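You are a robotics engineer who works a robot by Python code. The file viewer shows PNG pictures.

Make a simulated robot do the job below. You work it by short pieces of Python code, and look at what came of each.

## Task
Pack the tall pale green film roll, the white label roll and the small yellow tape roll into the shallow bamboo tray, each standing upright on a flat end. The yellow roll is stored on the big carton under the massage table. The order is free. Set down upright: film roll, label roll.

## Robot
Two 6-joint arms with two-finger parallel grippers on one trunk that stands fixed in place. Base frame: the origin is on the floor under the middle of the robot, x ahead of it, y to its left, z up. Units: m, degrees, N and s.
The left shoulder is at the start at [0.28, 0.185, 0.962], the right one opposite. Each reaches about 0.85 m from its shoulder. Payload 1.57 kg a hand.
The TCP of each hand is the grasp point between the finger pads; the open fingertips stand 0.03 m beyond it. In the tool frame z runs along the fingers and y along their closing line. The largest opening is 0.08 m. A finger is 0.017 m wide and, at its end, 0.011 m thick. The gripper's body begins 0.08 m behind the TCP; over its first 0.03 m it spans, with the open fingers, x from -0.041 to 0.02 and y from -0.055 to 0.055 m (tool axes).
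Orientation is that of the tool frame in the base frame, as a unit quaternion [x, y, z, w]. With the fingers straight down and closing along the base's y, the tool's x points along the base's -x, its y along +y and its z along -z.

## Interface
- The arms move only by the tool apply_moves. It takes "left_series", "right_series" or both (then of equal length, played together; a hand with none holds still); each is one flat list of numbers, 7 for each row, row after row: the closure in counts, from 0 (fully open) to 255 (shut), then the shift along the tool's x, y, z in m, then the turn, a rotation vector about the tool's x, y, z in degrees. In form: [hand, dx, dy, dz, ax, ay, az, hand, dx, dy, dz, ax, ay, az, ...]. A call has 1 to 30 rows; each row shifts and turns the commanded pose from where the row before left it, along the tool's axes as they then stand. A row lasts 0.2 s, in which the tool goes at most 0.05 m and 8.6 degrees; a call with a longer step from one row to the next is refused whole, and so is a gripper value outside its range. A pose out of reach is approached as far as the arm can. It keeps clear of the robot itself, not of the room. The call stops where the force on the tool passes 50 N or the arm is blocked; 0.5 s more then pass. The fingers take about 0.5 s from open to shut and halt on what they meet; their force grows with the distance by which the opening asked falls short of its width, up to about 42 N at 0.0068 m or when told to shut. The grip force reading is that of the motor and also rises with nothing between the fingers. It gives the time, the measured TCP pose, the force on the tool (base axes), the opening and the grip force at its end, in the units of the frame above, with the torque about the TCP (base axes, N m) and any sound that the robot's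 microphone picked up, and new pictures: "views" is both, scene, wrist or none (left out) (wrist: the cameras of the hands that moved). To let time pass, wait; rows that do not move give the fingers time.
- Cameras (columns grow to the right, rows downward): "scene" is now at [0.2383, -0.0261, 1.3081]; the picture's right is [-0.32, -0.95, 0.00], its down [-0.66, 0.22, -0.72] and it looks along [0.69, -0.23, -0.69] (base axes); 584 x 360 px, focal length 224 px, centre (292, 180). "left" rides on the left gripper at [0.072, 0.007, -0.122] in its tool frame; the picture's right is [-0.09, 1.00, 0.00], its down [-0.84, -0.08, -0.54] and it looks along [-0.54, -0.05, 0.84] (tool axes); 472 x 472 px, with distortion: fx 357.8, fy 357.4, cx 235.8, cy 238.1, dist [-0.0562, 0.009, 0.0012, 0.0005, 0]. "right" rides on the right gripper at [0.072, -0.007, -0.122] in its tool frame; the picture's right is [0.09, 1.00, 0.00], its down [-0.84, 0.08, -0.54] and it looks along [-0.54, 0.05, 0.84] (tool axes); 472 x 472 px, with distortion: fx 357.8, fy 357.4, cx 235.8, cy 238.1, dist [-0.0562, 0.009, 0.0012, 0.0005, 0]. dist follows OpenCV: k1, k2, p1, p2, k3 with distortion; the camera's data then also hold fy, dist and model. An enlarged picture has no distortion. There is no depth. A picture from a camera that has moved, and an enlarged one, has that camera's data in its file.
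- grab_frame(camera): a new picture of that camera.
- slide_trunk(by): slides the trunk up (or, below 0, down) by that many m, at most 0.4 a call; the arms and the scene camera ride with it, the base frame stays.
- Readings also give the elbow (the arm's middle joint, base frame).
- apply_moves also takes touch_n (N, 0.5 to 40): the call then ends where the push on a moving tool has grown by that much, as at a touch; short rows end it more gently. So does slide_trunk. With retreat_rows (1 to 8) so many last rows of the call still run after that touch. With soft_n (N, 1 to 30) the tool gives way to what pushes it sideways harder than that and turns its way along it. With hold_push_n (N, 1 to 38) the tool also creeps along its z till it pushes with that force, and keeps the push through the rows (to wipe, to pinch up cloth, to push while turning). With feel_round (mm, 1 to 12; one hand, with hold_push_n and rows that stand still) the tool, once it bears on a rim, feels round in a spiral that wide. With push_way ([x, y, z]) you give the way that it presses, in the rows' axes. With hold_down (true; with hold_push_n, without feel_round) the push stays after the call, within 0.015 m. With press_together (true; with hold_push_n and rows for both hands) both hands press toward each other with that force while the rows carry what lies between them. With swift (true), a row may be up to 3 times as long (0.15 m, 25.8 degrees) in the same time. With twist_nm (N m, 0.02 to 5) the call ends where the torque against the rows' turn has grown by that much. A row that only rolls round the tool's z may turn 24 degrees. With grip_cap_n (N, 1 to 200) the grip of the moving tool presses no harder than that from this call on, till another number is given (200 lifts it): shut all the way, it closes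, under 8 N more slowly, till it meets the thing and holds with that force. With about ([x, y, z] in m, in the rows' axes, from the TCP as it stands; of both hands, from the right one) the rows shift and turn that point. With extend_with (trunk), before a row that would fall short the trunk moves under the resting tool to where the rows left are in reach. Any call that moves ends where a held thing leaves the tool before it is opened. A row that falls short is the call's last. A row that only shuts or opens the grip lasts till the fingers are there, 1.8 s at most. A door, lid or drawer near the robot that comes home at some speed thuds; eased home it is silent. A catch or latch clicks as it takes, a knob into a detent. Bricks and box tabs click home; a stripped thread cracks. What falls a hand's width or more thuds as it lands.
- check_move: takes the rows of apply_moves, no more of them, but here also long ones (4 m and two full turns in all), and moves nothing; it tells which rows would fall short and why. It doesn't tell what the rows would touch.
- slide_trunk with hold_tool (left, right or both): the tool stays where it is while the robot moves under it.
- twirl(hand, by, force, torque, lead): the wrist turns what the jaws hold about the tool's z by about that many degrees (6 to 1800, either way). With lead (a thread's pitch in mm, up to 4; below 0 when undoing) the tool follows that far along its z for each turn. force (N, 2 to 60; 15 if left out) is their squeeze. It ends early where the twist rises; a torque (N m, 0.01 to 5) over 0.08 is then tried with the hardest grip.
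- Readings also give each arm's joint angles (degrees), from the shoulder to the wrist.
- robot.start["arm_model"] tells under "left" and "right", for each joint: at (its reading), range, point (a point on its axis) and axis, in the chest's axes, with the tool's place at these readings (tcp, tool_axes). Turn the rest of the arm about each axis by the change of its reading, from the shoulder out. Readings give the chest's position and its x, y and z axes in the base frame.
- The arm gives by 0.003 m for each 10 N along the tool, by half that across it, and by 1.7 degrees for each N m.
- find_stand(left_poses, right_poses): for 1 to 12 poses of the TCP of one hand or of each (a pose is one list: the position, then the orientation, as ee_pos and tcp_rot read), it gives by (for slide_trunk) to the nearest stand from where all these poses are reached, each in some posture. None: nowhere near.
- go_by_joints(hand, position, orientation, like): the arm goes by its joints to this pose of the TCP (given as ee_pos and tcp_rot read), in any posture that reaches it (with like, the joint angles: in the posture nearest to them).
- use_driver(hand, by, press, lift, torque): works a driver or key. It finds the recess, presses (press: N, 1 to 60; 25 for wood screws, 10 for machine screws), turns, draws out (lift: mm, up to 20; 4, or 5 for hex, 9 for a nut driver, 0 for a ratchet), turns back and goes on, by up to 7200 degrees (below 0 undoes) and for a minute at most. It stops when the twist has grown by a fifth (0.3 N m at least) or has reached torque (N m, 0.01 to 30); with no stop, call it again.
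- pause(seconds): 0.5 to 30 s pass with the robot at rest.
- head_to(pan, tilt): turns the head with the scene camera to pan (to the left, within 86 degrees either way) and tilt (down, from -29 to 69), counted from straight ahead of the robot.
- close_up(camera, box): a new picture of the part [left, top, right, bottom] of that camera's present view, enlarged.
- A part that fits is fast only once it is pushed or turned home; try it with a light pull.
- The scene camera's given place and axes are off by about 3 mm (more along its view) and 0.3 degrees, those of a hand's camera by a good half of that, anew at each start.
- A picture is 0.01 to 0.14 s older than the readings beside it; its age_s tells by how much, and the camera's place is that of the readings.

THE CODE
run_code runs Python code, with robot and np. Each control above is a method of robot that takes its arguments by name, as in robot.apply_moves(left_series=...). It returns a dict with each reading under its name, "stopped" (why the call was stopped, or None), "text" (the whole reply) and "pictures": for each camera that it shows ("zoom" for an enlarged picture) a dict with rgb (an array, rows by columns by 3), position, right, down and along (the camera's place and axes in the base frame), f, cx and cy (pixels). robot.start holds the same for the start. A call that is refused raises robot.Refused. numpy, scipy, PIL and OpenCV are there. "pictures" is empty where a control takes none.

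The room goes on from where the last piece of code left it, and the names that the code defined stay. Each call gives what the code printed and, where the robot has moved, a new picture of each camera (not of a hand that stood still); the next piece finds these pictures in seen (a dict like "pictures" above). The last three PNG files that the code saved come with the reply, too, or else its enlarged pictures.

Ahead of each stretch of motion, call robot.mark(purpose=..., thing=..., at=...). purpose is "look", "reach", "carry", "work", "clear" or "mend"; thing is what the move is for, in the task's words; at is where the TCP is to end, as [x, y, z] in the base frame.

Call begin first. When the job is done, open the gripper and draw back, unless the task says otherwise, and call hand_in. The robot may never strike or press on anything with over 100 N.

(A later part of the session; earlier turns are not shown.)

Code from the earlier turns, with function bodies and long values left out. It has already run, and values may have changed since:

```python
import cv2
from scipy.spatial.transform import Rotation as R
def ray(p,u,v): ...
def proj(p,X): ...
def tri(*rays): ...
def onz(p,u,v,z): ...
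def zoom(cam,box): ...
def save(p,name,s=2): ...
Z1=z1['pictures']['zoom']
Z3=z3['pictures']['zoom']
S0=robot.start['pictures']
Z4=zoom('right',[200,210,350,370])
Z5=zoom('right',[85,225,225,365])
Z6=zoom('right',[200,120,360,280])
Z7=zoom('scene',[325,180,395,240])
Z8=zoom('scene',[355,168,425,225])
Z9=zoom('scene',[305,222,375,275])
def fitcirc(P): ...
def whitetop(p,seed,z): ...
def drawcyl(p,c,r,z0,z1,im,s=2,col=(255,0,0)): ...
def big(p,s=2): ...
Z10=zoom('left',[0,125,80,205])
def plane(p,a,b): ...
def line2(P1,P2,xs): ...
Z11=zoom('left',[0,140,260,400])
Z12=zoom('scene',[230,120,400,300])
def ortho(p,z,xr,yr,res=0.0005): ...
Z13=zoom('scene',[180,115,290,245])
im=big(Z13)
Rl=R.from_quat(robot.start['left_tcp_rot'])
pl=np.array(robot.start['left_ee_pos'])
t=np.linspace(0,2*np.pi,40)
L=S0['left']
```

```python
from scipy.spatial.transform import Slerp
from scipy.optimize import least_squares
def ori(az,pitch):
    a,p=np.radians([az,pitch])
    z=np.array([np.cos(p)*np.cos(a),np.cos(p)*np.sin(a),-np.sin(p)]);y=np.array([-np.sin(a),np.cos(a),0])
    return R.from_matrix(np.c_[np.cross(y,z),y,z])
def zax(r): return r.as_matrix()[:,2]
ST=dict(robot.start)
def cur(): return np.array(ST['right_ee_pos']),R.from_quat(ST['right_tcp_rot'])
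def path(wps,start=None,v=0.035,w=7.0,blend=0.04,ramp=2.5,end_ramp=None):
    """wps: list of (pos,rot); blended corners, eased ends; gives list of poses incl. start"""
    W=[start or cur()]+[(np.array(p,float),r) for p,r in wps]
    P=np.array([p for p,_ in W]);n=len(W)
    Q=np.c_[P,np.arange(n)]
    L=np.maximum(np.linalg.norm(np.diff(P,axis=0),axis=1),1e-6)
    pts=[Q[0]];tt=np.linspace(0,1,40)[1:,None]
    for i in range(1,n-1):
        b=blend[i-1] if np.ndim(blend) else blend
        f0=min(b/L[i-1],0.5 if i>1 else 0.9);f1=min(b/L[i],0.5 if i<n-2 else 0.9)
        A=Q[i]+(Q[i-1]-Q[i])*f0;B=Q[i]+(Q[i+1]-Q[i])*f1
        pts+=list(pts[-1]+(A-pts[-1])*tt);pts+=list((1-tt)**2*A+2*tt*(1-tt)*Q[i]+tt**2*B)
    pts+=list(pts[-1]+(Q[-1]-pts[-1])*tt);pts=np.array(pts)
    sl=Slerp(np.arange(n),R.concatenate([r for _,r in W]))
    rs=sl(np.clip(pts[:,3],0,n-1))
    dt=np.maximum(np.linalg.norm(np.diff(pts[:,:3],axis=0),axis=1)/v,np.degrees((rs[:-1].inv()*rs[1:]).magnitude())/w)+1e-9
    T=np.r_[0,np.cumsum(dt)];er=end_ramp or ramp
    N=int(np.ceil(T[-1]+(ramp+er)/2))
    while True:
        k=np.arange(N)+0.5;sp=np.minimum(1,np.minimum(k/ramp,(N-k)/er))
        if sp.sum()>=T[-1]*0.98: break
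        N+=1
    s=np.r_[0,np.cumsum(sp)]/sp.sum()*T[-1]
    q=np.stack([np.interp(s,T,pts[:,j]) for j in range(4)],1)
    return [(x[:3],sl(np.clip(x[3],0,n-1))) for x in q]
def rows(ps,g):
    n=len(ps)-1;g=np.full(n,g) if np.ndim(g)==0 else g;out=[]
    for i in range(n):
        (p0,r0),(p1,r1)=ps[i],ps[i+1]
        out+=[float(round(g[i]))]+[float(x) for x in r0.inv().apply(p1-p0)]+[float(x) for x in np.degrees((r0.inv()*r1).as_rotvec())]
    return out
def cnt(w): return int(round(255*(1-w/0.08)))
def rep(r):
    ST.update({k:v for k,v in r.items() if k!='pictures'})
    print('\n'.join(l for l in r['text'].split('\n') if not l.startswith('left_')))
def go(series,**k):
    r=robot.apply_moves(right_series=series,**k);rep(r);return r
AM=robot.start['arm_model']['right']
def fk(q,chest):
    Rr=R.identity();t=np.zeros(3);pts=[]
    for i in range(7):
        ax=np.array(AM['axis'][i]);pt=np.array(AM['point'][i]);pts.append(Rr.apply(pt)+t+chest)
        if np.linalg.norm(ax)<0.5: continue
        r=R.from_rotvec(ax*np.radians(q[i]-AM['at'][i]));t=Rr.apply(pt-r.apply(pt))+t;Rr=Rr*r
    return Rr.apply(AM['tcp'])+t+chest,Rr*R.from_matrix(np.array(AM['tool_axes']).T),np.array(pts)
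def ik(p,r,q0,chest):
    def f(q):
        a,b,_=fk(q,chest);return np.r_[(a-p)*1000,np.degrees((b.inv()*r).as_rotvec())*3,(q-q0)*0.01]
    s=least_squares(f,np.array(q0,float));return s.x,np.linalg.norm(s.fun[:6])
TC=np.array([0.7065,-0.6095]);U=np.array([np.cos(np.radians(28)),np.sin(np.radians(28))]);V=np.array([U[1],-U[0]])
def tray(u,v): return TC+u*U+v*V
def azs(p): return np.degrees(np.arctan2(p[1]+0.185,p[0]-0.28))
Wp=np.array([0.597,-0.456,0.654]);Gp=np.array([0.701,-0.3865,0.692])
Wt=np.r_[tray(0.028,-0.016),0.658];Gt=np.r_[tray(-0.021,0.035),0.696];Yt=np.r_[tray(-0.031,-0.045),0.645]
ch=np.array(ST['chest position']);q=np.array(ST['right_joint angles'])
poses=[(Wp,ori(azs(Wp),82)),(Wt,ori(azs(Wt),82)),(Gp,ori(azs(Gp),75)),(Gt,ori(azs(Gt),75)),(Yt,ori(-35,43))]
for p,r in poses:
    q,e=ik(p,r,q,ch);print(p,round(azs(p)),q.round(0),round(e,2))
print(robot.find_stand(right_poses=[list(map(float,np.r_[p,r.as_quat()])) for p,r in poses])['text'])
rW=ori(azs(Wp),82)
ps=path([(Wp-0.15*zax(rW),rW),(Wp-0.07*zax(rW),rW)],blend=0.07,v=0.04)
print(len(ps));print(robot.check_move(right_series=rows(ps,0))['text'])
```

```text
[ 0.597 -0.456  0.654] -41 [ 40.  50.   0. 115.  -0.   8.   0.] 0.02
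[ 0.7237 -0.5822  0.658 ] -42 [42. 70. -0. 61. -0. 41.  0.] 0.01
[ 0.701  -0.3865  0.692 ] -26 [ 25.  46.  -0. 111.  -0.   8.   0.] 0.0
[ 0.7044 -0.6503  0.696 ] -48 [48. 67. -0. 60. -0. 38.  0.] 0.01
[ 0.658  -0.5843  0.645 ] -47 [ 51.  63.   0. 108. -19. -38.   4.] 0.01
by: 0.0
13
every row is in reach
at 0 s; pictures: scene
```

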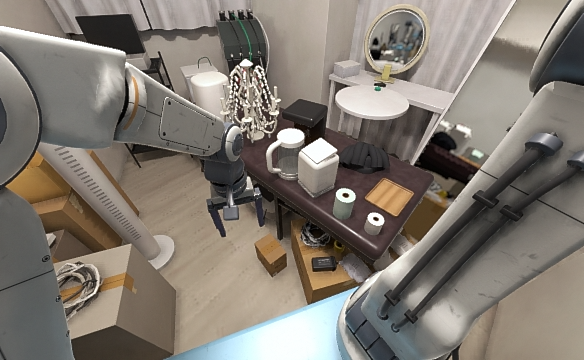

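```python
rW=ori(azs(Wp),86)
pre=Wp-0.07*zax(rW)
ps=path([(Wp-0.13*zax(rW),rW),(pre,rW)],blend=0.07,v=0.04)
print(robot.check_move(right_series=rows(ps,0))['text'])
robot.mark(purpose='reach',thing='white label roll',at=Wp.tolist())
r=go(rows(ps,0),views='both')
P1=r['pictures']['right']
uv=proj(P1,[0.597,-0.456,0.664])[0];print(uv)
Za=zoom('right',[int(uv[0]-90),max(0,int(uv[1]-110)),int(uv[0]+90),int(uv[1]+70)])
im=big(Za);drawcyl(Za,(0.597,-0.456),0.0273,0.605,0.664,im);save(im,'a.png',1)
```

```text
every row is in reach
t: 2.9
right_ee_pos: [0.5945, -0.4533, 0.7248]
right_tcp_rot: [0.346, 0.937, -0.014, 0.034]
right_force: [-0.5, -0.1, 0.8]
right_torque: [0.0, 0.0, 0.04]
right_grip_width: 0.0798
right_grip_force: 0.1
right_joint angles: [40.5, 39.3, 0.0, 114.4, -0.5, 22.1, 0.5]
right_elbow: [0.4585, -0.3375, 1.1922]
right joints allow a turn about the tool's z of: [170.0, -170.0]
trunk travel left (down, up): [-0.557, 0.433]
chest position: [0.2798, -0.0006, 0.9624]
chest axes: [[1.0, 0.0, -0.0001], [0.0, 1.0, 0.0001], [0.0001, -0.0001, 1.0]]
head pan, tilt: [-18.4, 43.7]
[236.6414 166.0358]
at 3 s; pictures: scene, right, a.png
```

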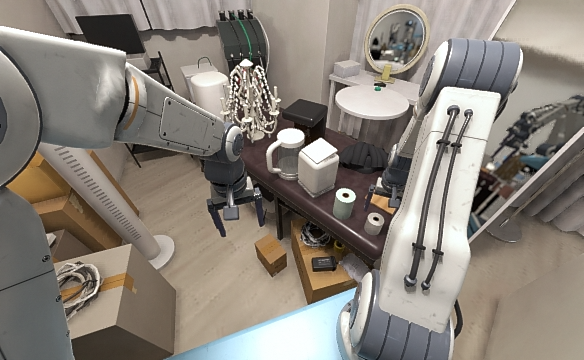

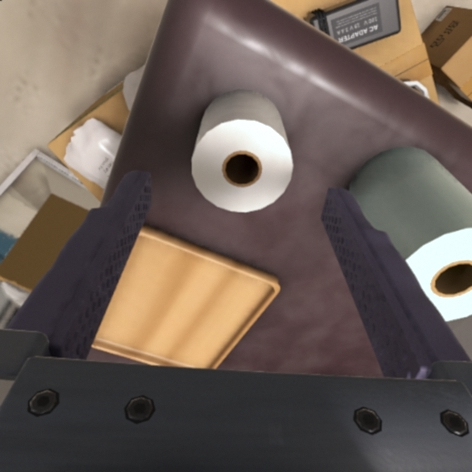

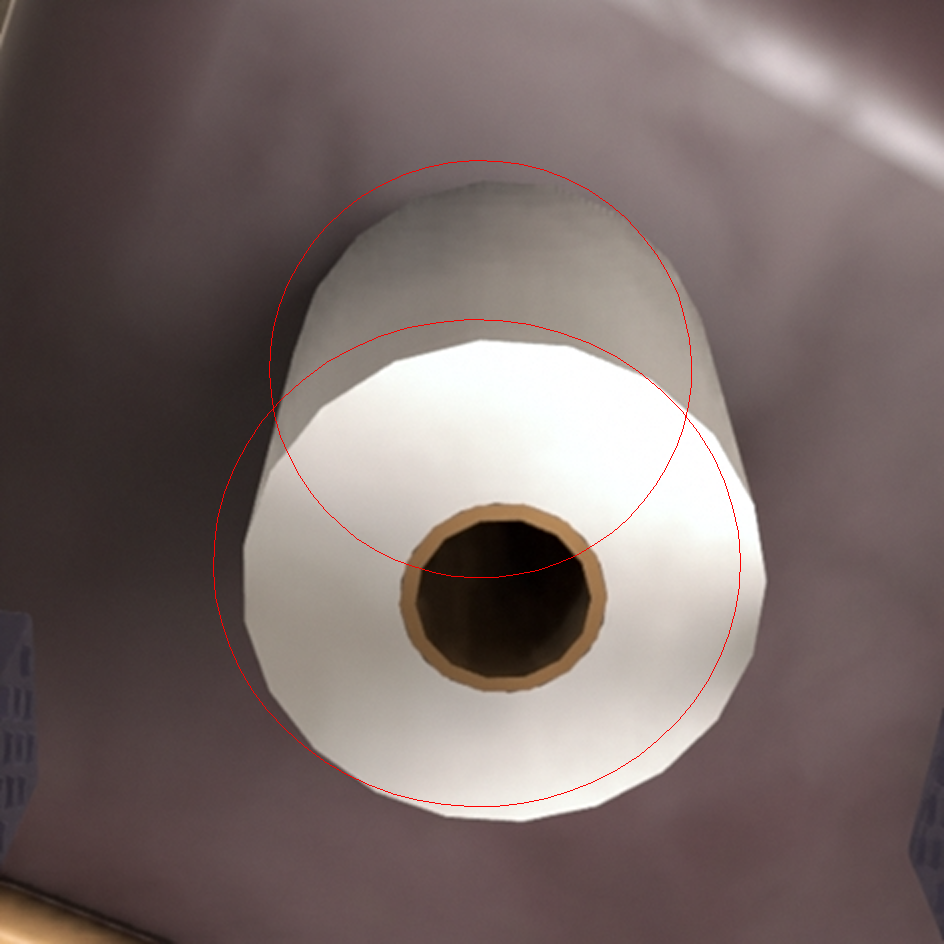

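```python
p,r0=cur()
for s in(-1,1):
    print(proj(P1,p+r0.apply([[0.0085,s*0.04,0.03],[-0.0085,s*0.04,0.03],[0,s*0.04,0.03]])))
print('white',tri(ray(Za,503/2,597/2),ray(Z4,147,174)),tri(ray(Za,503/2,597/2),ray(Z1,313,248)),onz(Za,503/2,597/2,0.664))
print('green',tri(ray(P1,457,279),ray(Z4,263,394)),tri(ray(P1,457,279),ray(Z1,204.5,162.5)),onz(P1,457,279,0.7026))
Zb=zoom('right',[90,110,390,410]);im=big(Zb)
for s in(-1,1):
    uv=proj(Zb,p+r0.apply([[0.0085,s*0.04,-0.03],[0.0085,s*0.04,0.03],[-0.0085,s*0.04,0.03],[-0.0085,s*0.04,-0.03]]));cv2.polylines(im,[np.int32(uv*2+1)],False,(255,255,0),1)
save(im,'a.png',1)
save(np.hstack([ortho(Z8,0.619,(0.58,0.84),(-0.74,-0.48)),ortho(Zb,0.619,(0.58,0.84),(-0.74,-0.48))]),'b.png',1)
```

```text
[[149.8141 167.8682]
 [150.9734 201.685 ]
 [150.3985 185.2278]]
[[325.9311 183.3535]
 [317.9755 215.6112]
 [321.8579 199.9037]]
white (array([ 0.6017, -0.4555,  0.6575]), array([0.001, 0.001])) (array([ 0.5975, -0.4541,  0.667 ]), array([0.0013, 0.0013])) [ 0.5999 -0.4545  0.664 ]
green (array([ 0.6968, -0.3868,  0.7061]), array([0.0005, 0.0005])) (array([ 0.7019, -0.3862,  0.7031]), array([0.0004, 0.0004])) [ 0.702  -0.386   0.7026]
at 3 s; pictures: a.png, b.png
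```

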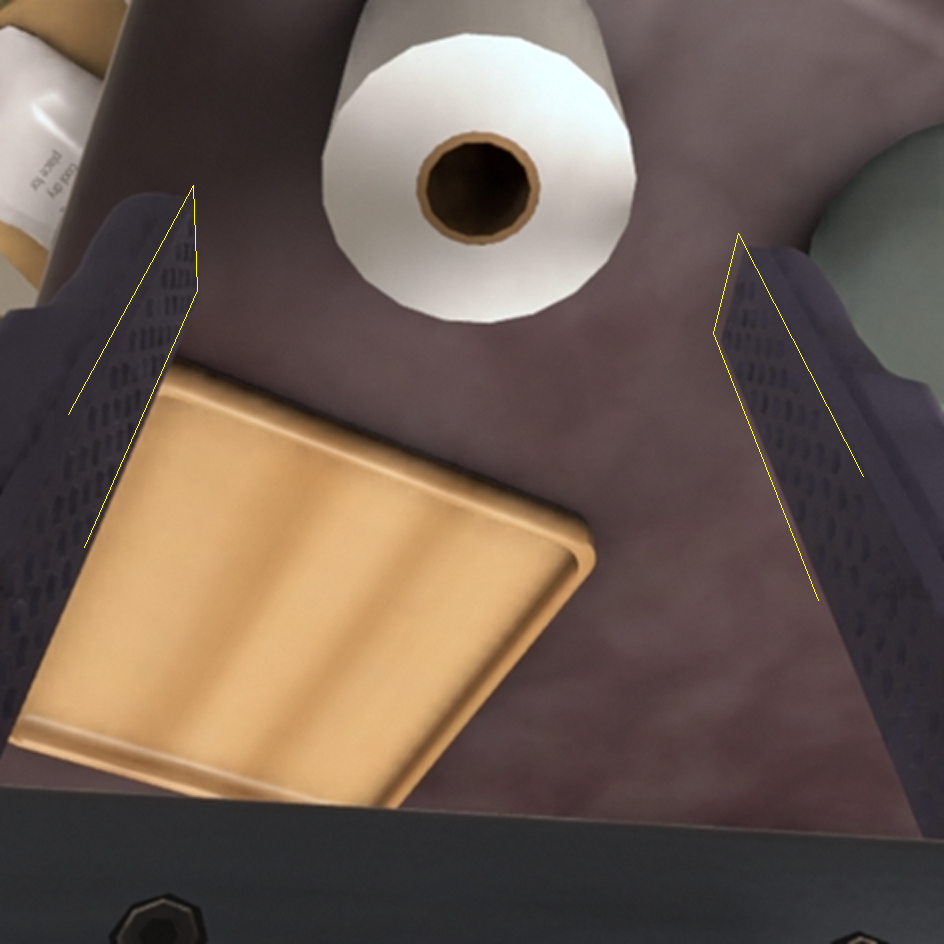

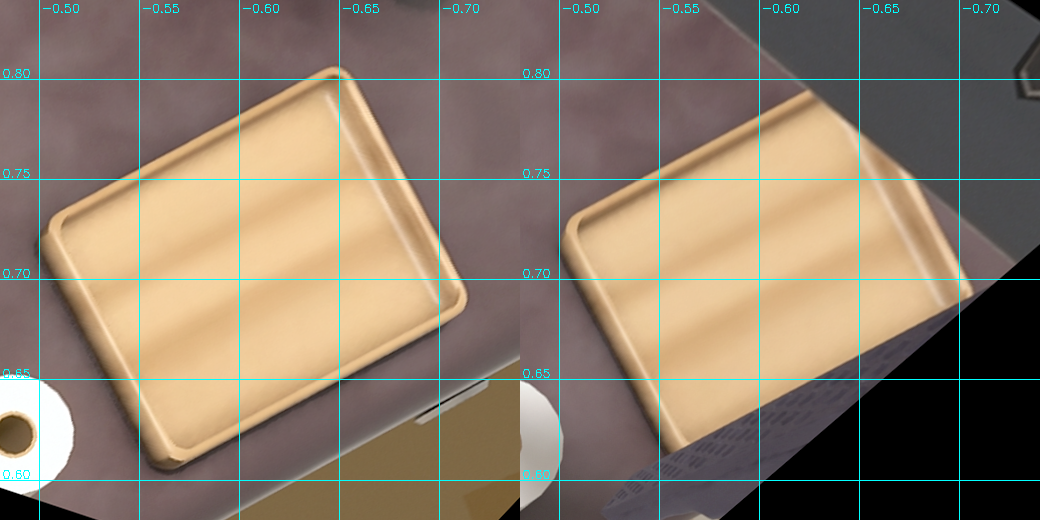

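```python
Wp=np.array([0.5987,-0.4545,0.654]);TC=np.array([0.7075,-0.6065])
ps=path([(Wp,rW)],v=0.022,ramp=2)
n=len(ps)-1
s=rows(ps,np.linspace(0,cnt(0.072),n))+[255,0,0,0,0,0,0]
robot.mark(purpose='reach',thing='white label roll',at=Wp.tolist())
r=go(s,grip_cap_n=20,views='wrist')
```

```text
t: 6.0
right_ee_pos: [0.598, -0.4541, 0.654]
right_tcp_rot: [0.346, 0.938, -0.01, 0.034]
right_force: [-0.6, 0.4, 0.3]
right_torque: [-0.03, -0.02, 0.03]
right_grip_width: 0.054
right_grip_force: 20.3
right_joint angles: [40.4, 50.4, 0.0, 111.4, 1.0, 14.2, -0.9]
right_elbow: [0.4913, -0.3663, 1.1449]
right joints allow a turn about the tool's z of: [170.0, -170.0]
trunk travel left (down, up): [-0.557, 0.433]
chest position: [0.2798, -0.0005, 0.9624]
chest axes: [[1.0, 0.0, -0.0001], [0.0, 1.0, 0.0], [0.0001, 0.0, 1.0]]
head pan, tilt: [-18.4, 43.7]
at 6 s; pictures: scene, right
```

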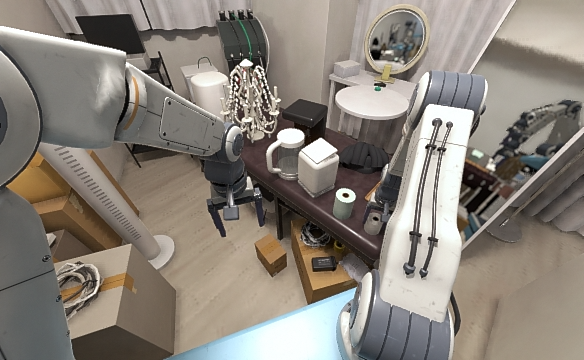

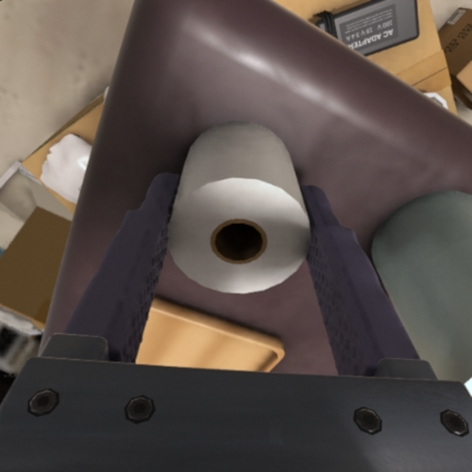

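```python
P2=r['pictures']['right']
print('white top',tri(ray(P2,239,241),ray(Za,503/2,597/2)),onz(P2,239,241,0.664))
p,rg=cur()
Wt=np.r_[tray(0.028,-0.016),0.658]
rWt=R.from_euler('z',azs(Wt)-azs(p),degrees=True)*rg
ps=path([(p+[0,0,0.05],rg),(Wt+[0,0,0.046],rWt),(Wt+[0,0,0.012],rWt)],blend=0.035,v=0.03,end_ramp=4)
print(len(ps),robot.check_move(right_series=rows(ps,255))['text'])
robot.mark(purpose='carry',thing='white label roll',at=Wt.tolist())
r=go(rows(ps,255),views='both')
P3=r['pictures']['right']
def drawtray(p,im,s=2,z=0.619,a=0.0715,b=0.085,col=(0,255,0)):
    c=np.array([np.r_[tray(i*a,j*b),z] for i,j in((1,1),(1,-1),(-1,-1),(-1,1),(1,1))])
    pts=np.vstack([np.linspace(c[i],c[i+1],20) for i in range(4)])
    cv2.polylines(im,[np.int32((proj(p,pts)+0.5)*s)],True,col,1)
im=big(P3);drawtray(P3,im);drawcyl(P3,Wt,0.0273,0.609,0.609,im);save(im,'a.png',1)
```

```text
white top (array([ 0.6019, -0.4561,  0.6587]), array([0.0002, 0.0002])) [ 0.5985 -0.454   0.664 ]
13 every row is in reach
t: 8.8
right_ee_pos: [0.7254, -0.5805, 0.6695]
right_tcp_rot: [0.354, 0.935, -0.013, 0.035]
right_force: [-0.1, -0.2, -1.2]
right_torque: [0.01, -0.01, -0.01]
right_grip_width: 0.054
right_grip_force: 20.5
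right_joint angles: [41.6, 70.8, 0.0, 55.4, 0.1, 49.6, -0.1]
right_elbow: [0.5226, -0.3993, 1.0358]
right joints allow a turn about the tool's z of: [170.0, -170.0]
trunk travel left (down, up): [-0.557, 0.433]
chest position: [0.2798, -0.0006, 0.9623]
chest axes: [[1.0, 0.0, -0.0001], [0.0, 1.0, 0.0001], [0.0001, -0.0001, 1.0]]
head pan, tilt: [-18.4, 43.7]
at 9 s; pictures: scene, right, a.png
```

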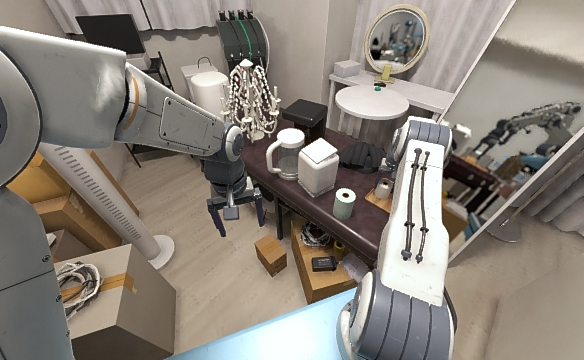

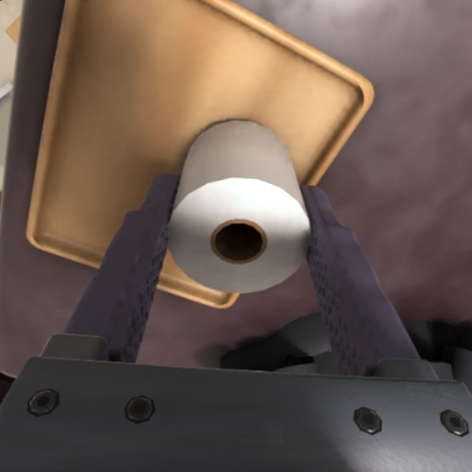

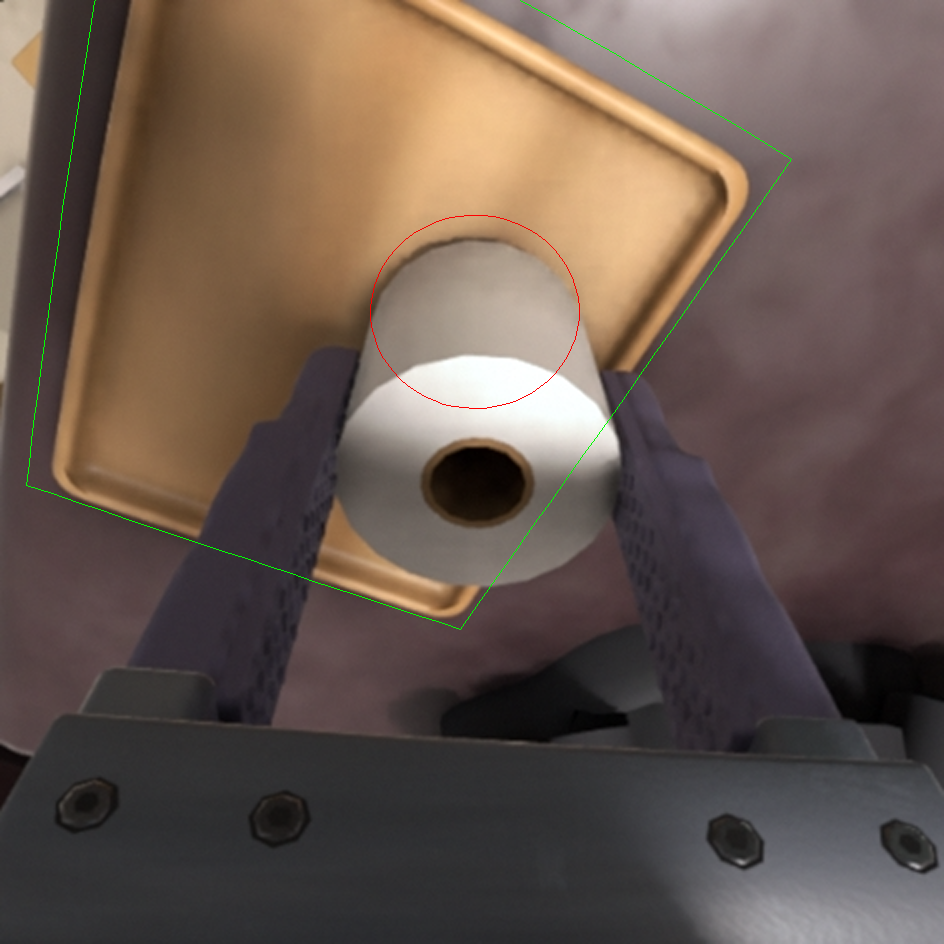

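```python
print('left inner corner',tri(ray(P3,726/2,188/2),ray(Zb,579/2,560/2),ray(Z5,404,285),ray(P2,277,353)))
print('far outer corner',tri(ray(P3,450/2,617/2),ray(Z5,143,373)))
print('right outer corner',tri(ray(P3,55/2,478/2),ray(Zb,5/2,741/2)))
z=0.613
save(np.hstack([ortho(P3,z,(0.58,0.84),(-0.74,-0.48)),ortho(Zb,z,(0.58,0.84),(-0.74,-0.48)),ortho(Z5,z,(0.58,0.84),(-0.74,-0.48))]),'a.png',1)
Zc=zoom('scene',[350,165,420,220]);save(Zc,'b.png')
```

```text
left inner corner (array([ 0.7309, -0.5109,  0.6135]), array([0.0008, 0.0018, 0.0013, 0.001 ]))
far outer corner (array([ 0.8054, -0.6482,  0.6172]), array([0.0003, 0.0003]))
right outer corner (array([ 0.6872, -0.6973,  0.6265]), array([0.0004, 0.0004]))
at 9 s; pictures: a.png, b.png
```

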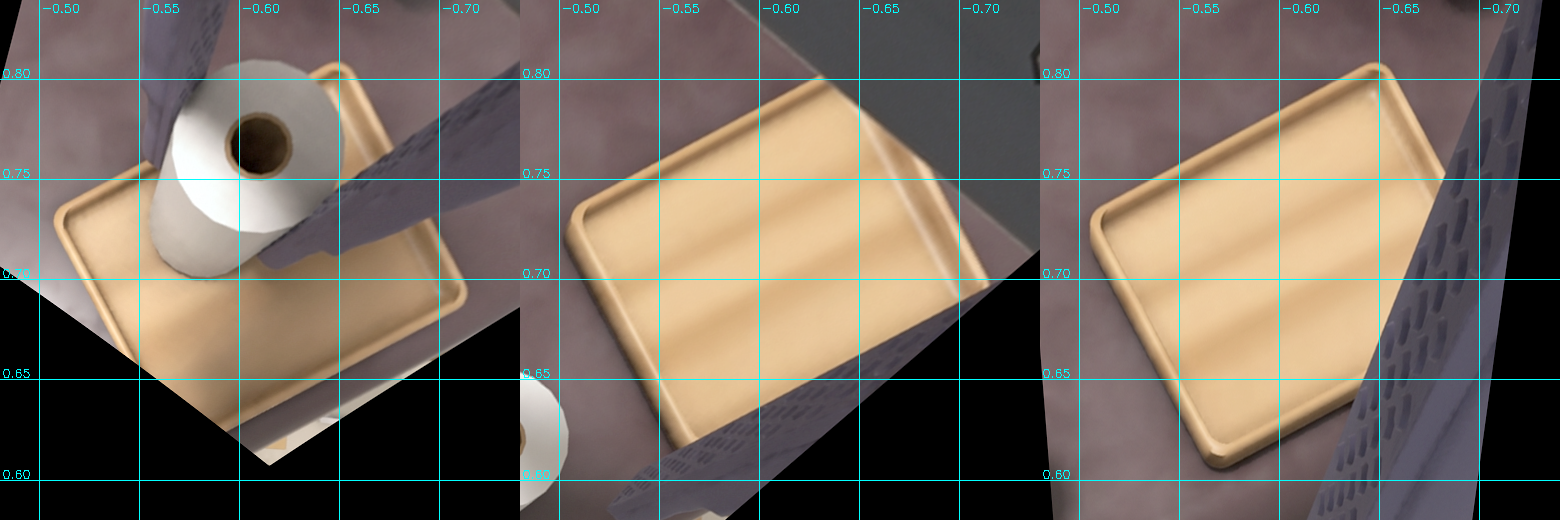

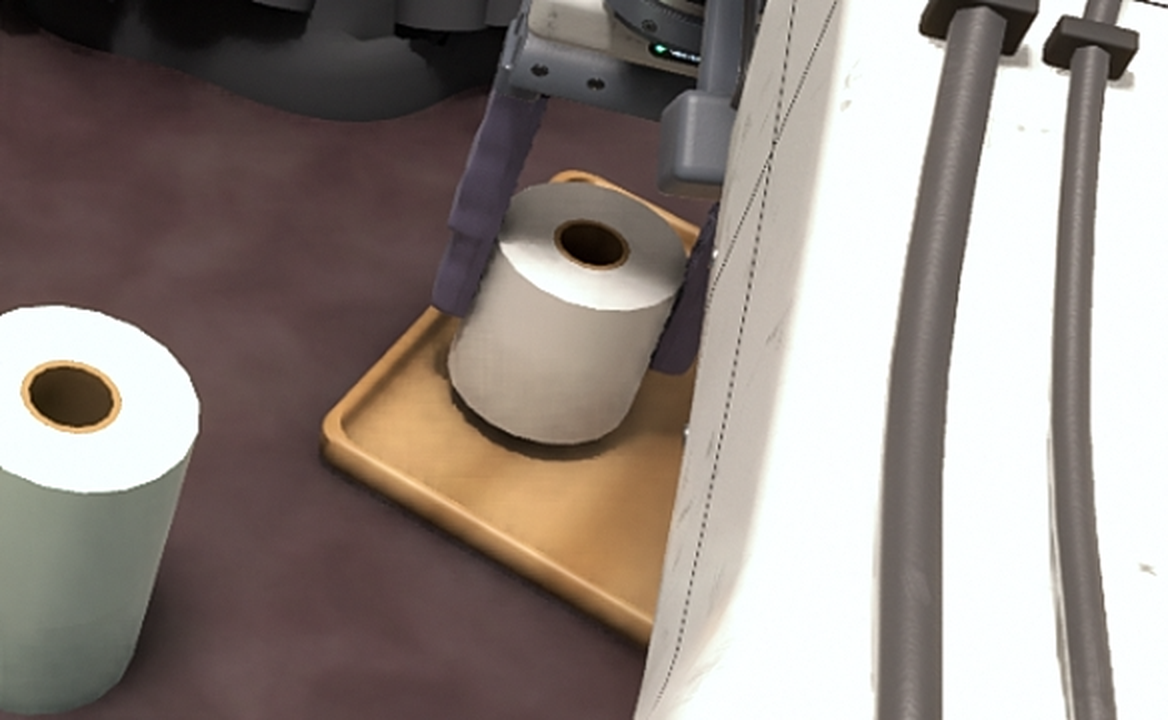

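```python
TC=np.array([0.7105,-0.610])
def line(d,n,g):
    p,r0=cur();return rows([(p+np.array(d)*i/n,r0) for i in range(n+1)],g)
robot.mark(purpose='carry',thing='white label roll',at=Wt.tolist())
r=go(line([0,0,-0.018],6,255),touch_n=2.5,views='wrist')
```

```text
t: 10.3
right_ee_pos: [0.7261, -0.5798, 0.6599]
right_tcp_rot: [0.354, 0.935, -0.012, 0.035]
right_force: [-0.5, 0.0, 0.7]
right_torque: [0.05, 0.05, 0.0]
right_grip_width: 0.054
right_grip_force: 20.7
right_joint angles: [41.6, 72.0, 0.0, 54.7, 0.1, 49.0, -0.1]
right_elbow: [0.5237, -0.3998, 1.0272]
right joints allow a turn about the tool's z of: [170.0, -170.0]
trunk travel left (down, up): [-0.557, 0.433]
chest position: [0.2798, -0.0006, 0.9623]
chest axes: [[1.0, 0.0, -0.0001], [0.0, 1.0, 0.0001], [0.0001, -0.0001, 1.0]]
head pan, tilt: [-18.4, 43.7]
stopped in row 5 (right hand): the force on the tool changed by as much as was asked; the commanded pose now lies on the row's line, as far along as the tool got
at 10 s; pictures: scene, right
```

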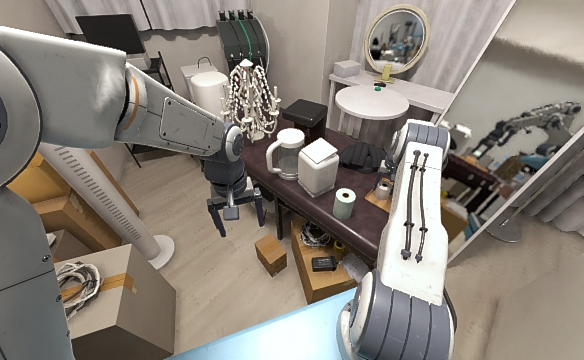

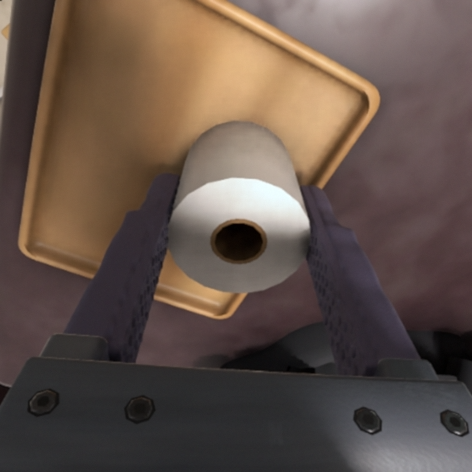

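```python
for uv in [(580,310),(660,268),(517,250)]: print('box base',onz(Z12,uv[0]/2,uv[1]/2,0.605))
for uv in [(592,175),(672,122),(530,125)]: print('box top',onz(Z12,uv[0]/2,uv[1]/2,0.77))
p,r0=cur()
Gp=np.array([0.704,-0.386,0.688]);rG=ori(azs(Gp),80)
pre=Gp-0.068*zax(rG)
up=p-0.095*zax(r0)
ps=path([(up,r0),(pre+[0,0,0.004],rG)],blend=0.045,v=0.032,end_ramp=3)
k=next(i for i,(a,_) in enumerate(ps) if a[2]>p[2]+0.05)
s=[cnt(0.072),0,0,0,0,0,0]+rows(ps,np.r_[np.full(k,cnt(0.072)),np.zeros(len(ps)-1-k)])
print(len(ps),robot.check_move(right_series=s)['text'])
robot.mark(purpose='clear',thing='white label roll',at=p.tolist())
r=robot.apply_moves(right_series=s[:7]);print(r['right_grip_width'],r['right_ee_pos'])
robot.mark(purpose='reach',thing='tall pale green film roll',at=Gp.tolist())
r=go(s[7:],views='both')
P4=r['pictures']['right']
Zd=zoom('right',[110,40,370,300])
im=big(Zd);drawcyl(Zd,Gp,0.034,0.60,0.698,im);save(im,'a.png',1)
```

```text
box base [ 0.8075 -0.3124  0.605 ]
box base [ 0.8371 -0.4194  0.605 ]
box base [ 0.9133 -0.2798  0.605 ]
box top [ 0.8278 -0.3209  0.77  ]
box top [ 0.8797 -0.4301  0.77  ]
box top [ 0.92   -0.2926  0.77  ]
13 every row is in reach
0.0718 [0.7262, -0.5798, 0.6597]
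t: 13.7
right_ee_pos: [0.692, -0.3828, 0.7599]
right_tcp_rot: [0.222, 0.971, -0.017, 0.084]
right_force: [-0.4, -0.6, 0.1]
right_torque: [0.01, 0.03, 0.02]
right_grip_width: 0.0799
right_grip_force: 0.1
right_joint angles: [25.7, 37.0, 0.0, 108.8, 0.4, 24.3, -0.2]
right_elbow: [0.4859, -0.283, 1.201]
right joints allow a turn about the tool's z of: [170.0, -170.0]
trunk travel left (down, up): [-0.557, 0.433]
chest position: [0.2798, -0.0006, 0.9624]
chest axes: [[1.0, 0.0, -0.0001], [0.0, 1.0, 0.0], [0.0001, 0.0, 1.0]]
head pan, tilt: [-18.4, 43.7]
at 14 s; pictures: scene, right, a.png
```

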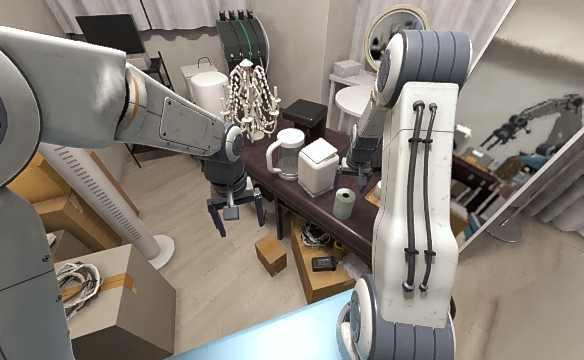

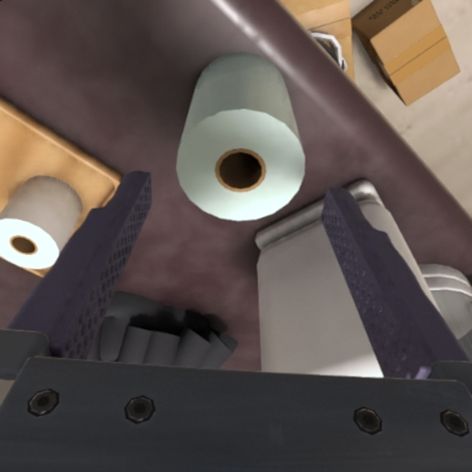

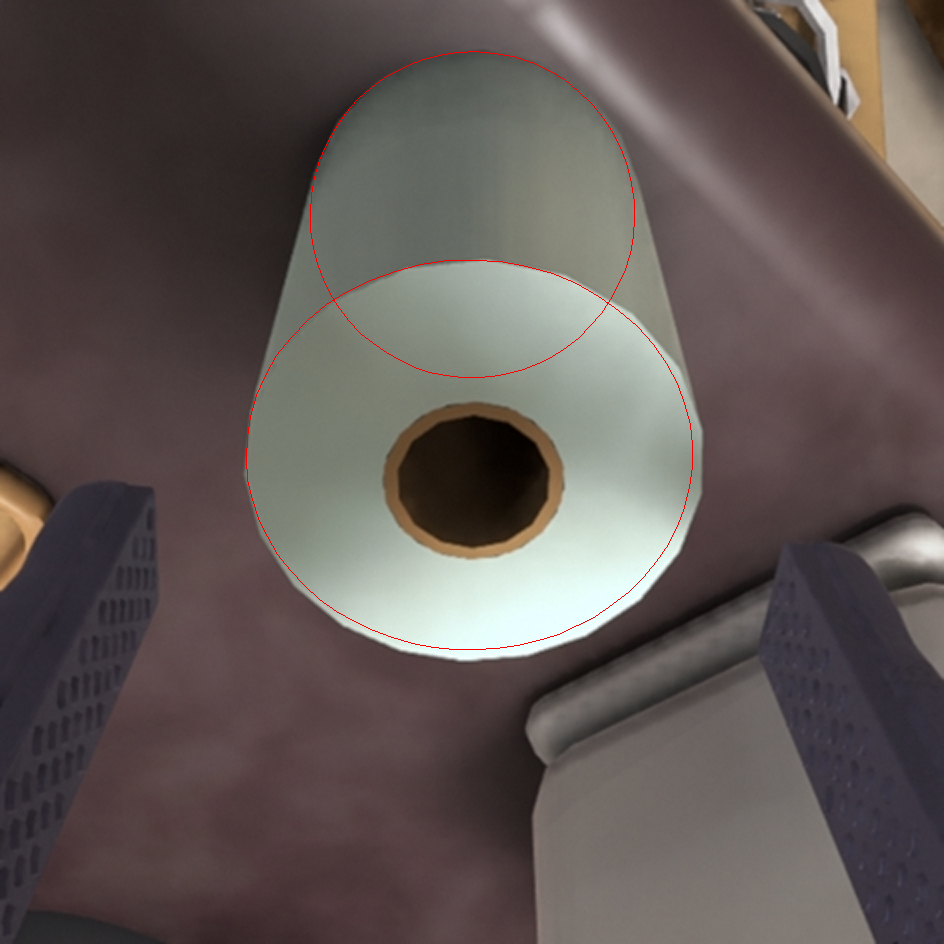

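```python
print('white in tray',onz(P4,23,244,0.666))
Gc=np.array([0.704,-0.386]);h=np.array([np.cos(np.radians(azs(Gc))),np.sin(np.radians(azs(Gc)))])
Gp=np.r_[Gc-0.0015*h,0.690]
ps=path([(Gp,rG)],v=0.018,ramp=2)
robot.mark(purpose='reach',thing='tall pale green film roll',at=Gp.tolist())
r=go(rows(ps,0)+[255,0,0,0,0,0,0],grip_cap_n=25,views='wrist')
P5=r['pictures']['right']
im=big(P5);drawcyl(P5,Gc,0.0345,0.60,0.70,im);save(im,'a.png',1)
```

```text
white in tray [ 0.7266 -0.578   0.666 ]
t: 16.0
right_ee_pos: [0.7053, -0.3833, 0.6901]
right_tcp_rot: [0.218, 0.972, -0.02, 0.083]
right_force: [-0.8, -0.2, 0.9]
right_torque: [0.04, -0.02, -0.04]
right_grip_width: 0.0696
right_grip_force: 24.4
right_joint angles: [25.0, 47.9, 0.0, 105.2, -0.9, 17.2, 1.1]
right_elbow: [0.5219, -0.2955, 1.157]
right joints allow a turn about the tool's z of: [170.0, -170.0]
trunk travel left (down, up): [-0.557, 0.433]
chest position: [0.2798, -0.0006, 0.9624]
chest axes: [[1.0, -0.0001, -0.0001], [0.0001, 1.0, 0.0001], [0.0001, -0.0001, 1.0]]
head pan, tilt: [-18.4, 43.7]
at 16 s; pictures: scene, right, a.png
```

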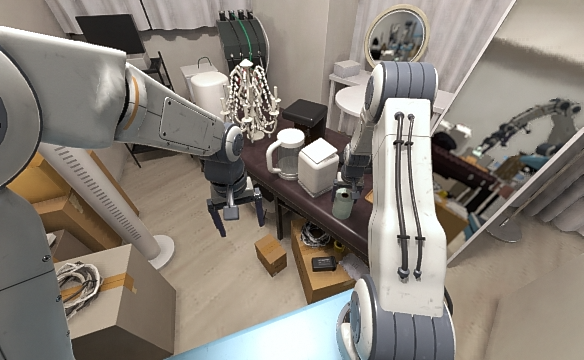

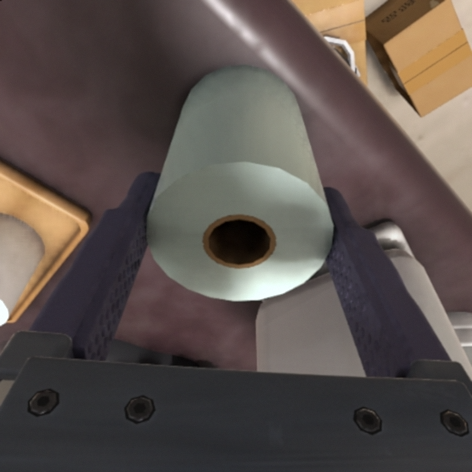

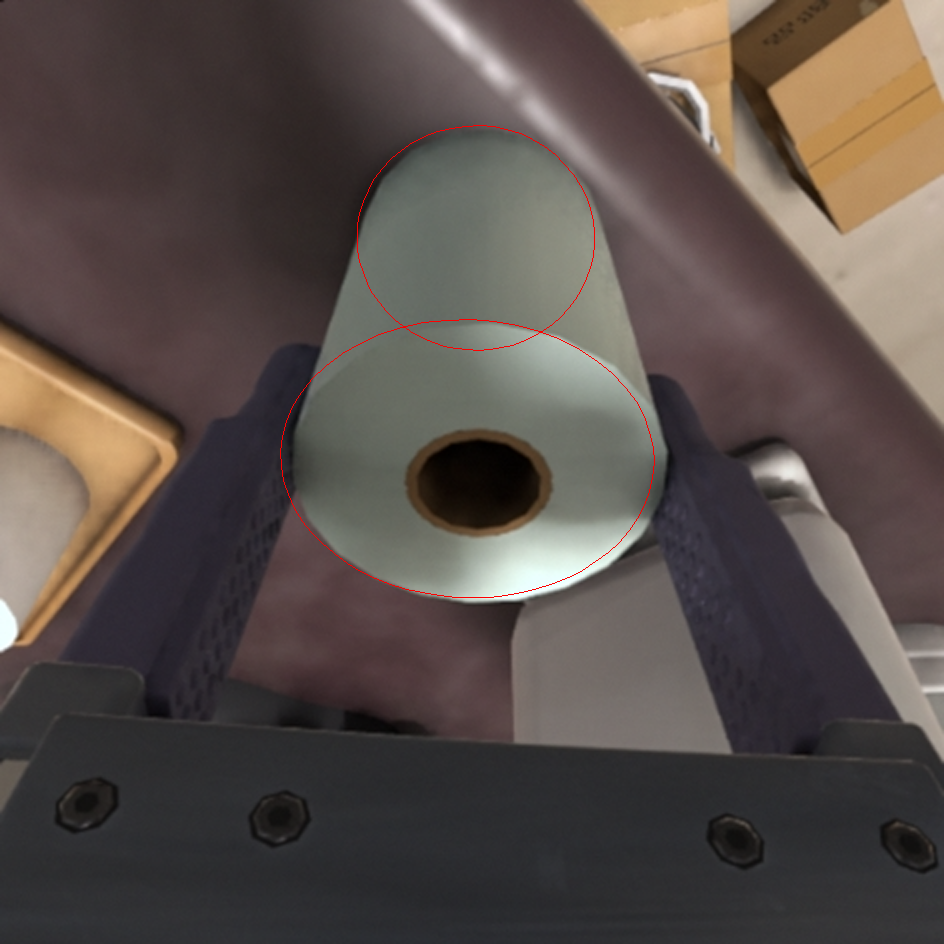

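```python
def meas(): return np.array(ST['right_ee_pos']),R.from_quat(ST['right_tcp_rot'])
pm,rg=meas()
CMD=[pm-np.array([0.0014,0.0006,0]),Slerp([0,1],R.concatenate([rg,rG]))(0.4)]
def cur(): return CMD[0].copy(),CMD[1]
def go(series,**k):
    r=robot.apply_moves(right_series=series,**k);rep(r)
    p,q=cur();tr=[(p,q)]
    for x in np.reshape(series,(-1,7)):
        for j in range(1,21): tr.append((p+q.apply(x[1:4])*j/20,q*R.from_rotvec(x[4:]*j/20,degrees=True)))
        p,q=tr[-1]
    pm,qm=meas()
    if r['stopped']: p,q=min(tr,key=lambda a:np.linalg.norm(a[0]-pm))
    e=(q.inv()*qm).as_rotvec();print('meas-cmd',pm-p,np.degrees(e))
    CMD[0]=p+0.35*(pm-p);CMD[1]=q*R.from_rotvec(0.35*e)
    return r
Gt=np.r_[tray(-0.0205,0.035),0.696]
rGt=R.from_euler('z',azs(Gt)-azs(pm),degrees=True)*CMD[1]
p,r0=cur()
ps=path([(p+[0,0,0.10],r0),(Gt+[-0.004,-0.004,0.10],rGt),(Gt+[0,0,0.012],rGt)],blend=[0.07,0.035],v=0.032,end_ramp=5)
print(len(ps),robot.check_move(right_series=rows(ps,255))['text'])
for a,_ in ps: print(a,'gap xy %.3f'%(np.linalg.norm(a[:2]-[0.728,-0.580])-0.0625),'gap z %.3f'%(a[2]-0.09-0.666))
```

```text
18 every row is in reach
[ 0.7039 -0.3839  0.6901] gap xy 0.135 gap z -0.066
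[ 0.7039 -0.3839  0.6964] gap xy 0.135 gap z -0.060
[ 0.7039 -0.3839  0.7153] gap xy 0.135 gap z -0.041
[ 0.7039 -0.387   0.7465] gap xy 0.132 gap z -0.009
[ 0.704  -0.4021  0.7737] gap xy 0.117 gap z 0.018
[ 0.7041 -0.4296  0.7885] gap xy 0.090 gap z 0.032
[ 0.7042 -0.4608  0.7918] gap xy 0.059 gap z 0.036
[ 0.7043 -0.4923  0.7925] gap xy 0.028 gap z 0.036
[ 0.7044 -0.5238  0.7931] gap xy -0.002 gap z 0.037
[ 0.7045 -0.5553  0.7938] gap xy -0.028 gap z 0.038
[ 0.7046 -0.5868  0.7945] gap xy -0.038 gap z 0.039
[ 0.7047 -0.6182  0.7952] gap xy -0.018 gap z 0.039
[ 0.7053 -0.6469  0.7853] gap xy 0.008 gap z 0.029
[ 0.7065 -0.6528  0.7583] gap xy 0.013 gap z 0.002
[ 0.7075 -0.6518  0.7363] gap xy 0.012 gap z -0.020
[ 0.7083 -0.6511  0.7206] gap xy 0.011 gap z -0.035
[ 0.7087 -0.6507  0.7111] gap xy 0.011 gap z -0.045
[ 0.7088 -0.6505  0.708 ] gap xy 0.011 gap z -0.048
at 16 s; pictures: scene
```

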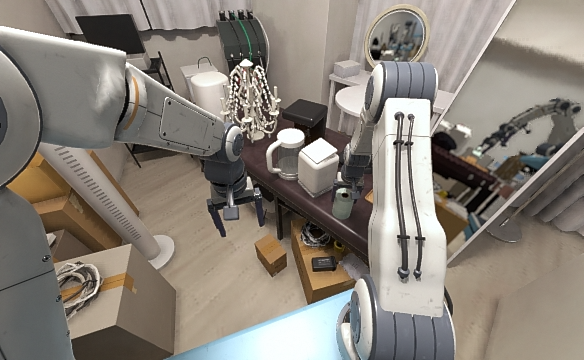

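```python
ps=path([(p+[0,0,0.10],r0),(Gt+[-0.004,-0.004,0.10],rGt),(Gt+[0,0,0.013],rGt)],blend=[0.07,0.035],v=0.032,end_ramp=8)
robot.mark(purpose='carry',thing='tall pale green film roll',at=Gt.tolist())
r=go(rows(ps,255),views='both')
P6=r['pictures']['right']
im=big(P6);drawtray(P6,im,z=0.613,a=0.069,b=0.083);drawcyl(P6,Gt,0.035,0.606,0.606,im);drawcyl(P6,(0.728,-0.58),0.0275,0.606,0.666,im)
pm,_=meas();drawcyl(P6,pm,0.035,pm[2]-0.09,pm[2]+0.01,im,col=(0,0,255));save(im,'a.png',1)
```

```text
t: 20.3
right_ee_pos: [0.7101, -0.6501, 0.7083]
right_tcp_rot: [0.4, 0.912, -0.035, 0.077]
right_force: [-0.5, 0.7, -2.9]
right_torque: [0.02, -0.02, -0.01]
right_grip_width: 0.0695
right_grip_force: 24.8
right_joint angles: [47.2, 70.7, 0.0, 47.5, -0.3, 52.1, 0.2]
right_elbow: [0.498, -0.4193, 1.0377]
right joints allow a turn about the tool's z of: [170.0, -170.0]
trunk travel left (down, up): [-0.557, 0.433]
chest position: [0.2799, -0.0007, 0.9623]
chest axes: [[1.0, 0.0, -0.0002], [0.0, 1.0, 0.0002], [0.0002, -0.0002, 1.0]]
head pan, tilt: [-18.4, 43.7]
meas-cmd [ 0.0013  0.0004 -0.0007] [-0.0156  0.1686 -0.3013]
at 20 s; pictures: scene, right, a.png
```

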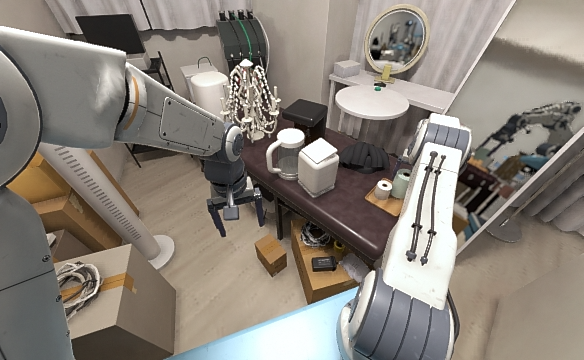

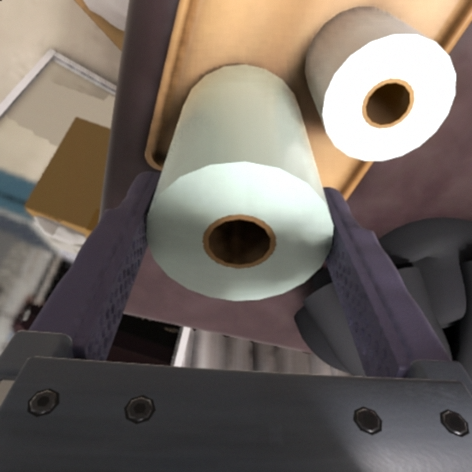

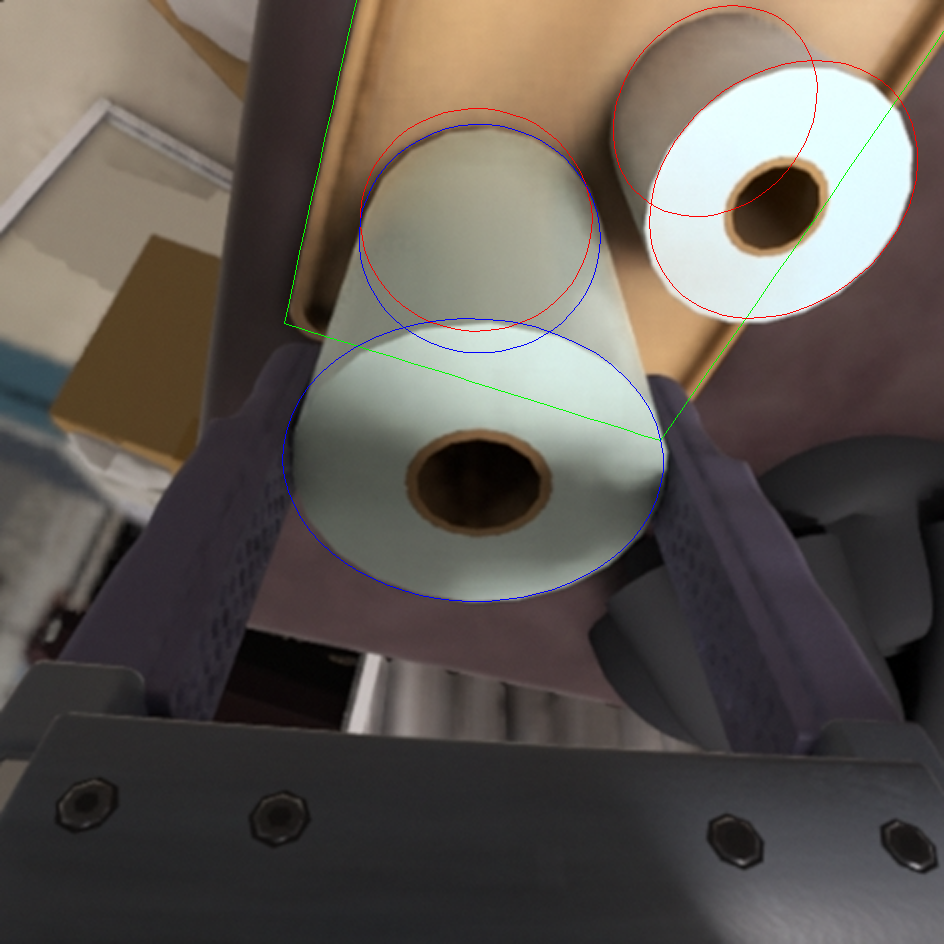

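```python
robot.mark(purpose='carry',thing='tall pale green film roll',at=Gt.tolist())
r=go(line([-0.001,0.0005,-0.019],6,255),touch_n=4,views='wrist')
```

```text
t: 22.2
right_ee_pos: [0.71, -0.6495, 0.6944]
right_tcp_rot: [0.4, 0.913, -0.035, 0.077]
right_force: [0.2, 0.5, -3.0]
right_torque: [0.01, -0.01, 0.04]
right_grip_width: 0.0695
right_grip_force: 24.7
right_joint angles: [47.2, 72.0, 0.0, 47.4, -0.2, 50.8, 0.2]
right_elbow: [0.4987, -0.421, 1.0301]
right joints allow a turn about the tool's z of: [170.0, -170.0]
trunk travel left (down, up): [-0.557, 0.433]
chest position: [0.2798, -0.0006, 0.9623]
chest axes: [[1.0, 0.0, -0.0001], [0.0, 1.0, 0.0001], [0.0001, -0.0001, 1.0]]
head pan, tilt: [-18.4, 43.7]
stopped in row 6 (right hand): the force on the tool changed by as much as was asked; the commanded pose now lies on the row's line, as far along as the tool got
meas-cmd [ 0.0015  0.0005 -0.0001] [-0.0142  0.1184 -0.2417]
at 22 s; pictures: scene, right
```

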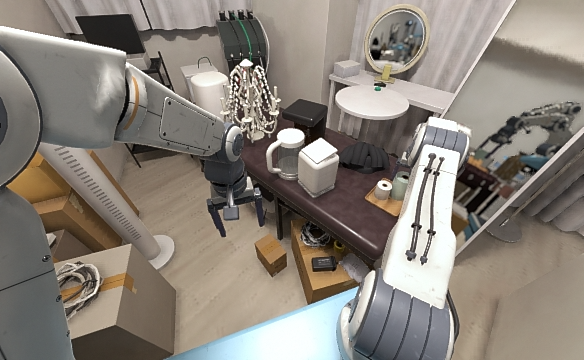

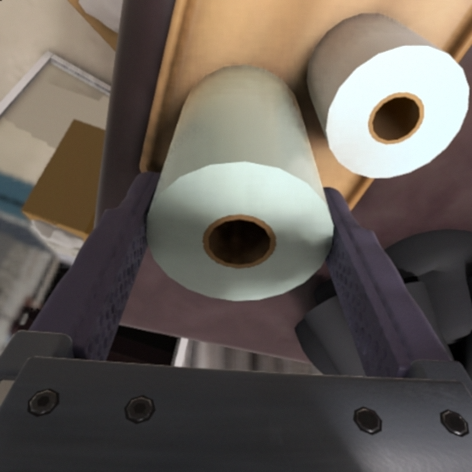

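```python
# scene camera offset from points known by the hand cameras
known=[((0.6019,-0.456,0.660),(Z1,313,248)),((0.704,-0.386,0.700),(Z1,204.5,162.5)),((0.731,-0.508,0.613),(Z8,134,187.5)),((0.808,-0.650,0.613),(Z8,252.5,62))]
for X,(p_,u,v) in known:
    o,d=ray(p_,u,v);X=np.array(X);print('scene resid',X-o-d*((X-o)@d))
print('carton corner',tri(ray(Z3,303,29),ray(Z6,414,138)))
print('adapter',tri(ray(Z3,275,218),ray(Z6,335,291)),tri(ray(Z3,275,152),ray(Z6,364,240)))
# cushion edge from hand cameras
for z in (0.54,0.57):
    print(z,'P4',onz(P4,280,1,z),onz(P4,471,229,z),'P1',onz(P1,272,1,z),onz(P1,471,123,z),'Z4',onz(Z4,262,1,z),onz(Z4,445,470,z))
print(P4['position'],P1['position'])
Ze=zoom('left',[0,60,240,400]);save(Ze,'a.png')
```

```text
scene resid [ 0.0021  0.0026 -0.0005]
scene resid [ 0.      0.0018 -0.001 ]
scene resid [-0.0016  0.0003 -0.0013]
scene resid [-0.0016  0.002  -0.0031]
carton corner (array([ 0.5686, -0.2295,  0.287 ]), array([0.0005, 0.0005]))
adapter (array([ 0.6889, -0.2736,  0.3258]), array([0.0008, 0.0008])) (array([ 0.6422, -0.2601,  0.324 ]), array([0.0007, 0.0007]))
0.54 P4 [ 0.6622 -0.3376  0.54  ] [ 0.9697 -0.1827  0.54  ] P1 [ 0.5537 -0.3962  0.54  ] [ 0.7255 -0.3019  0.54  ] Z4 [ 0.5621 -0.3913  0.54  ] [ 0.9581 -0.1802  0.54  ]
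0.57 P4 [ 0.6571 -0.3387  0.57  ] [ 0.9364 -0.198   0.57  ] P1 [ 0.5512 -0.3972  0.57  ] [ 0.7058 -0.3123  0.57  ] Z4 [ 0.5465 -0.3973  0.57  ] [ 0.9197 -0.1983  0.57  ]
[ 0.607  -0.349   0.8662] [ 0.529  -0.4064  0.8397]
at 22 s; pictures: a.png
```

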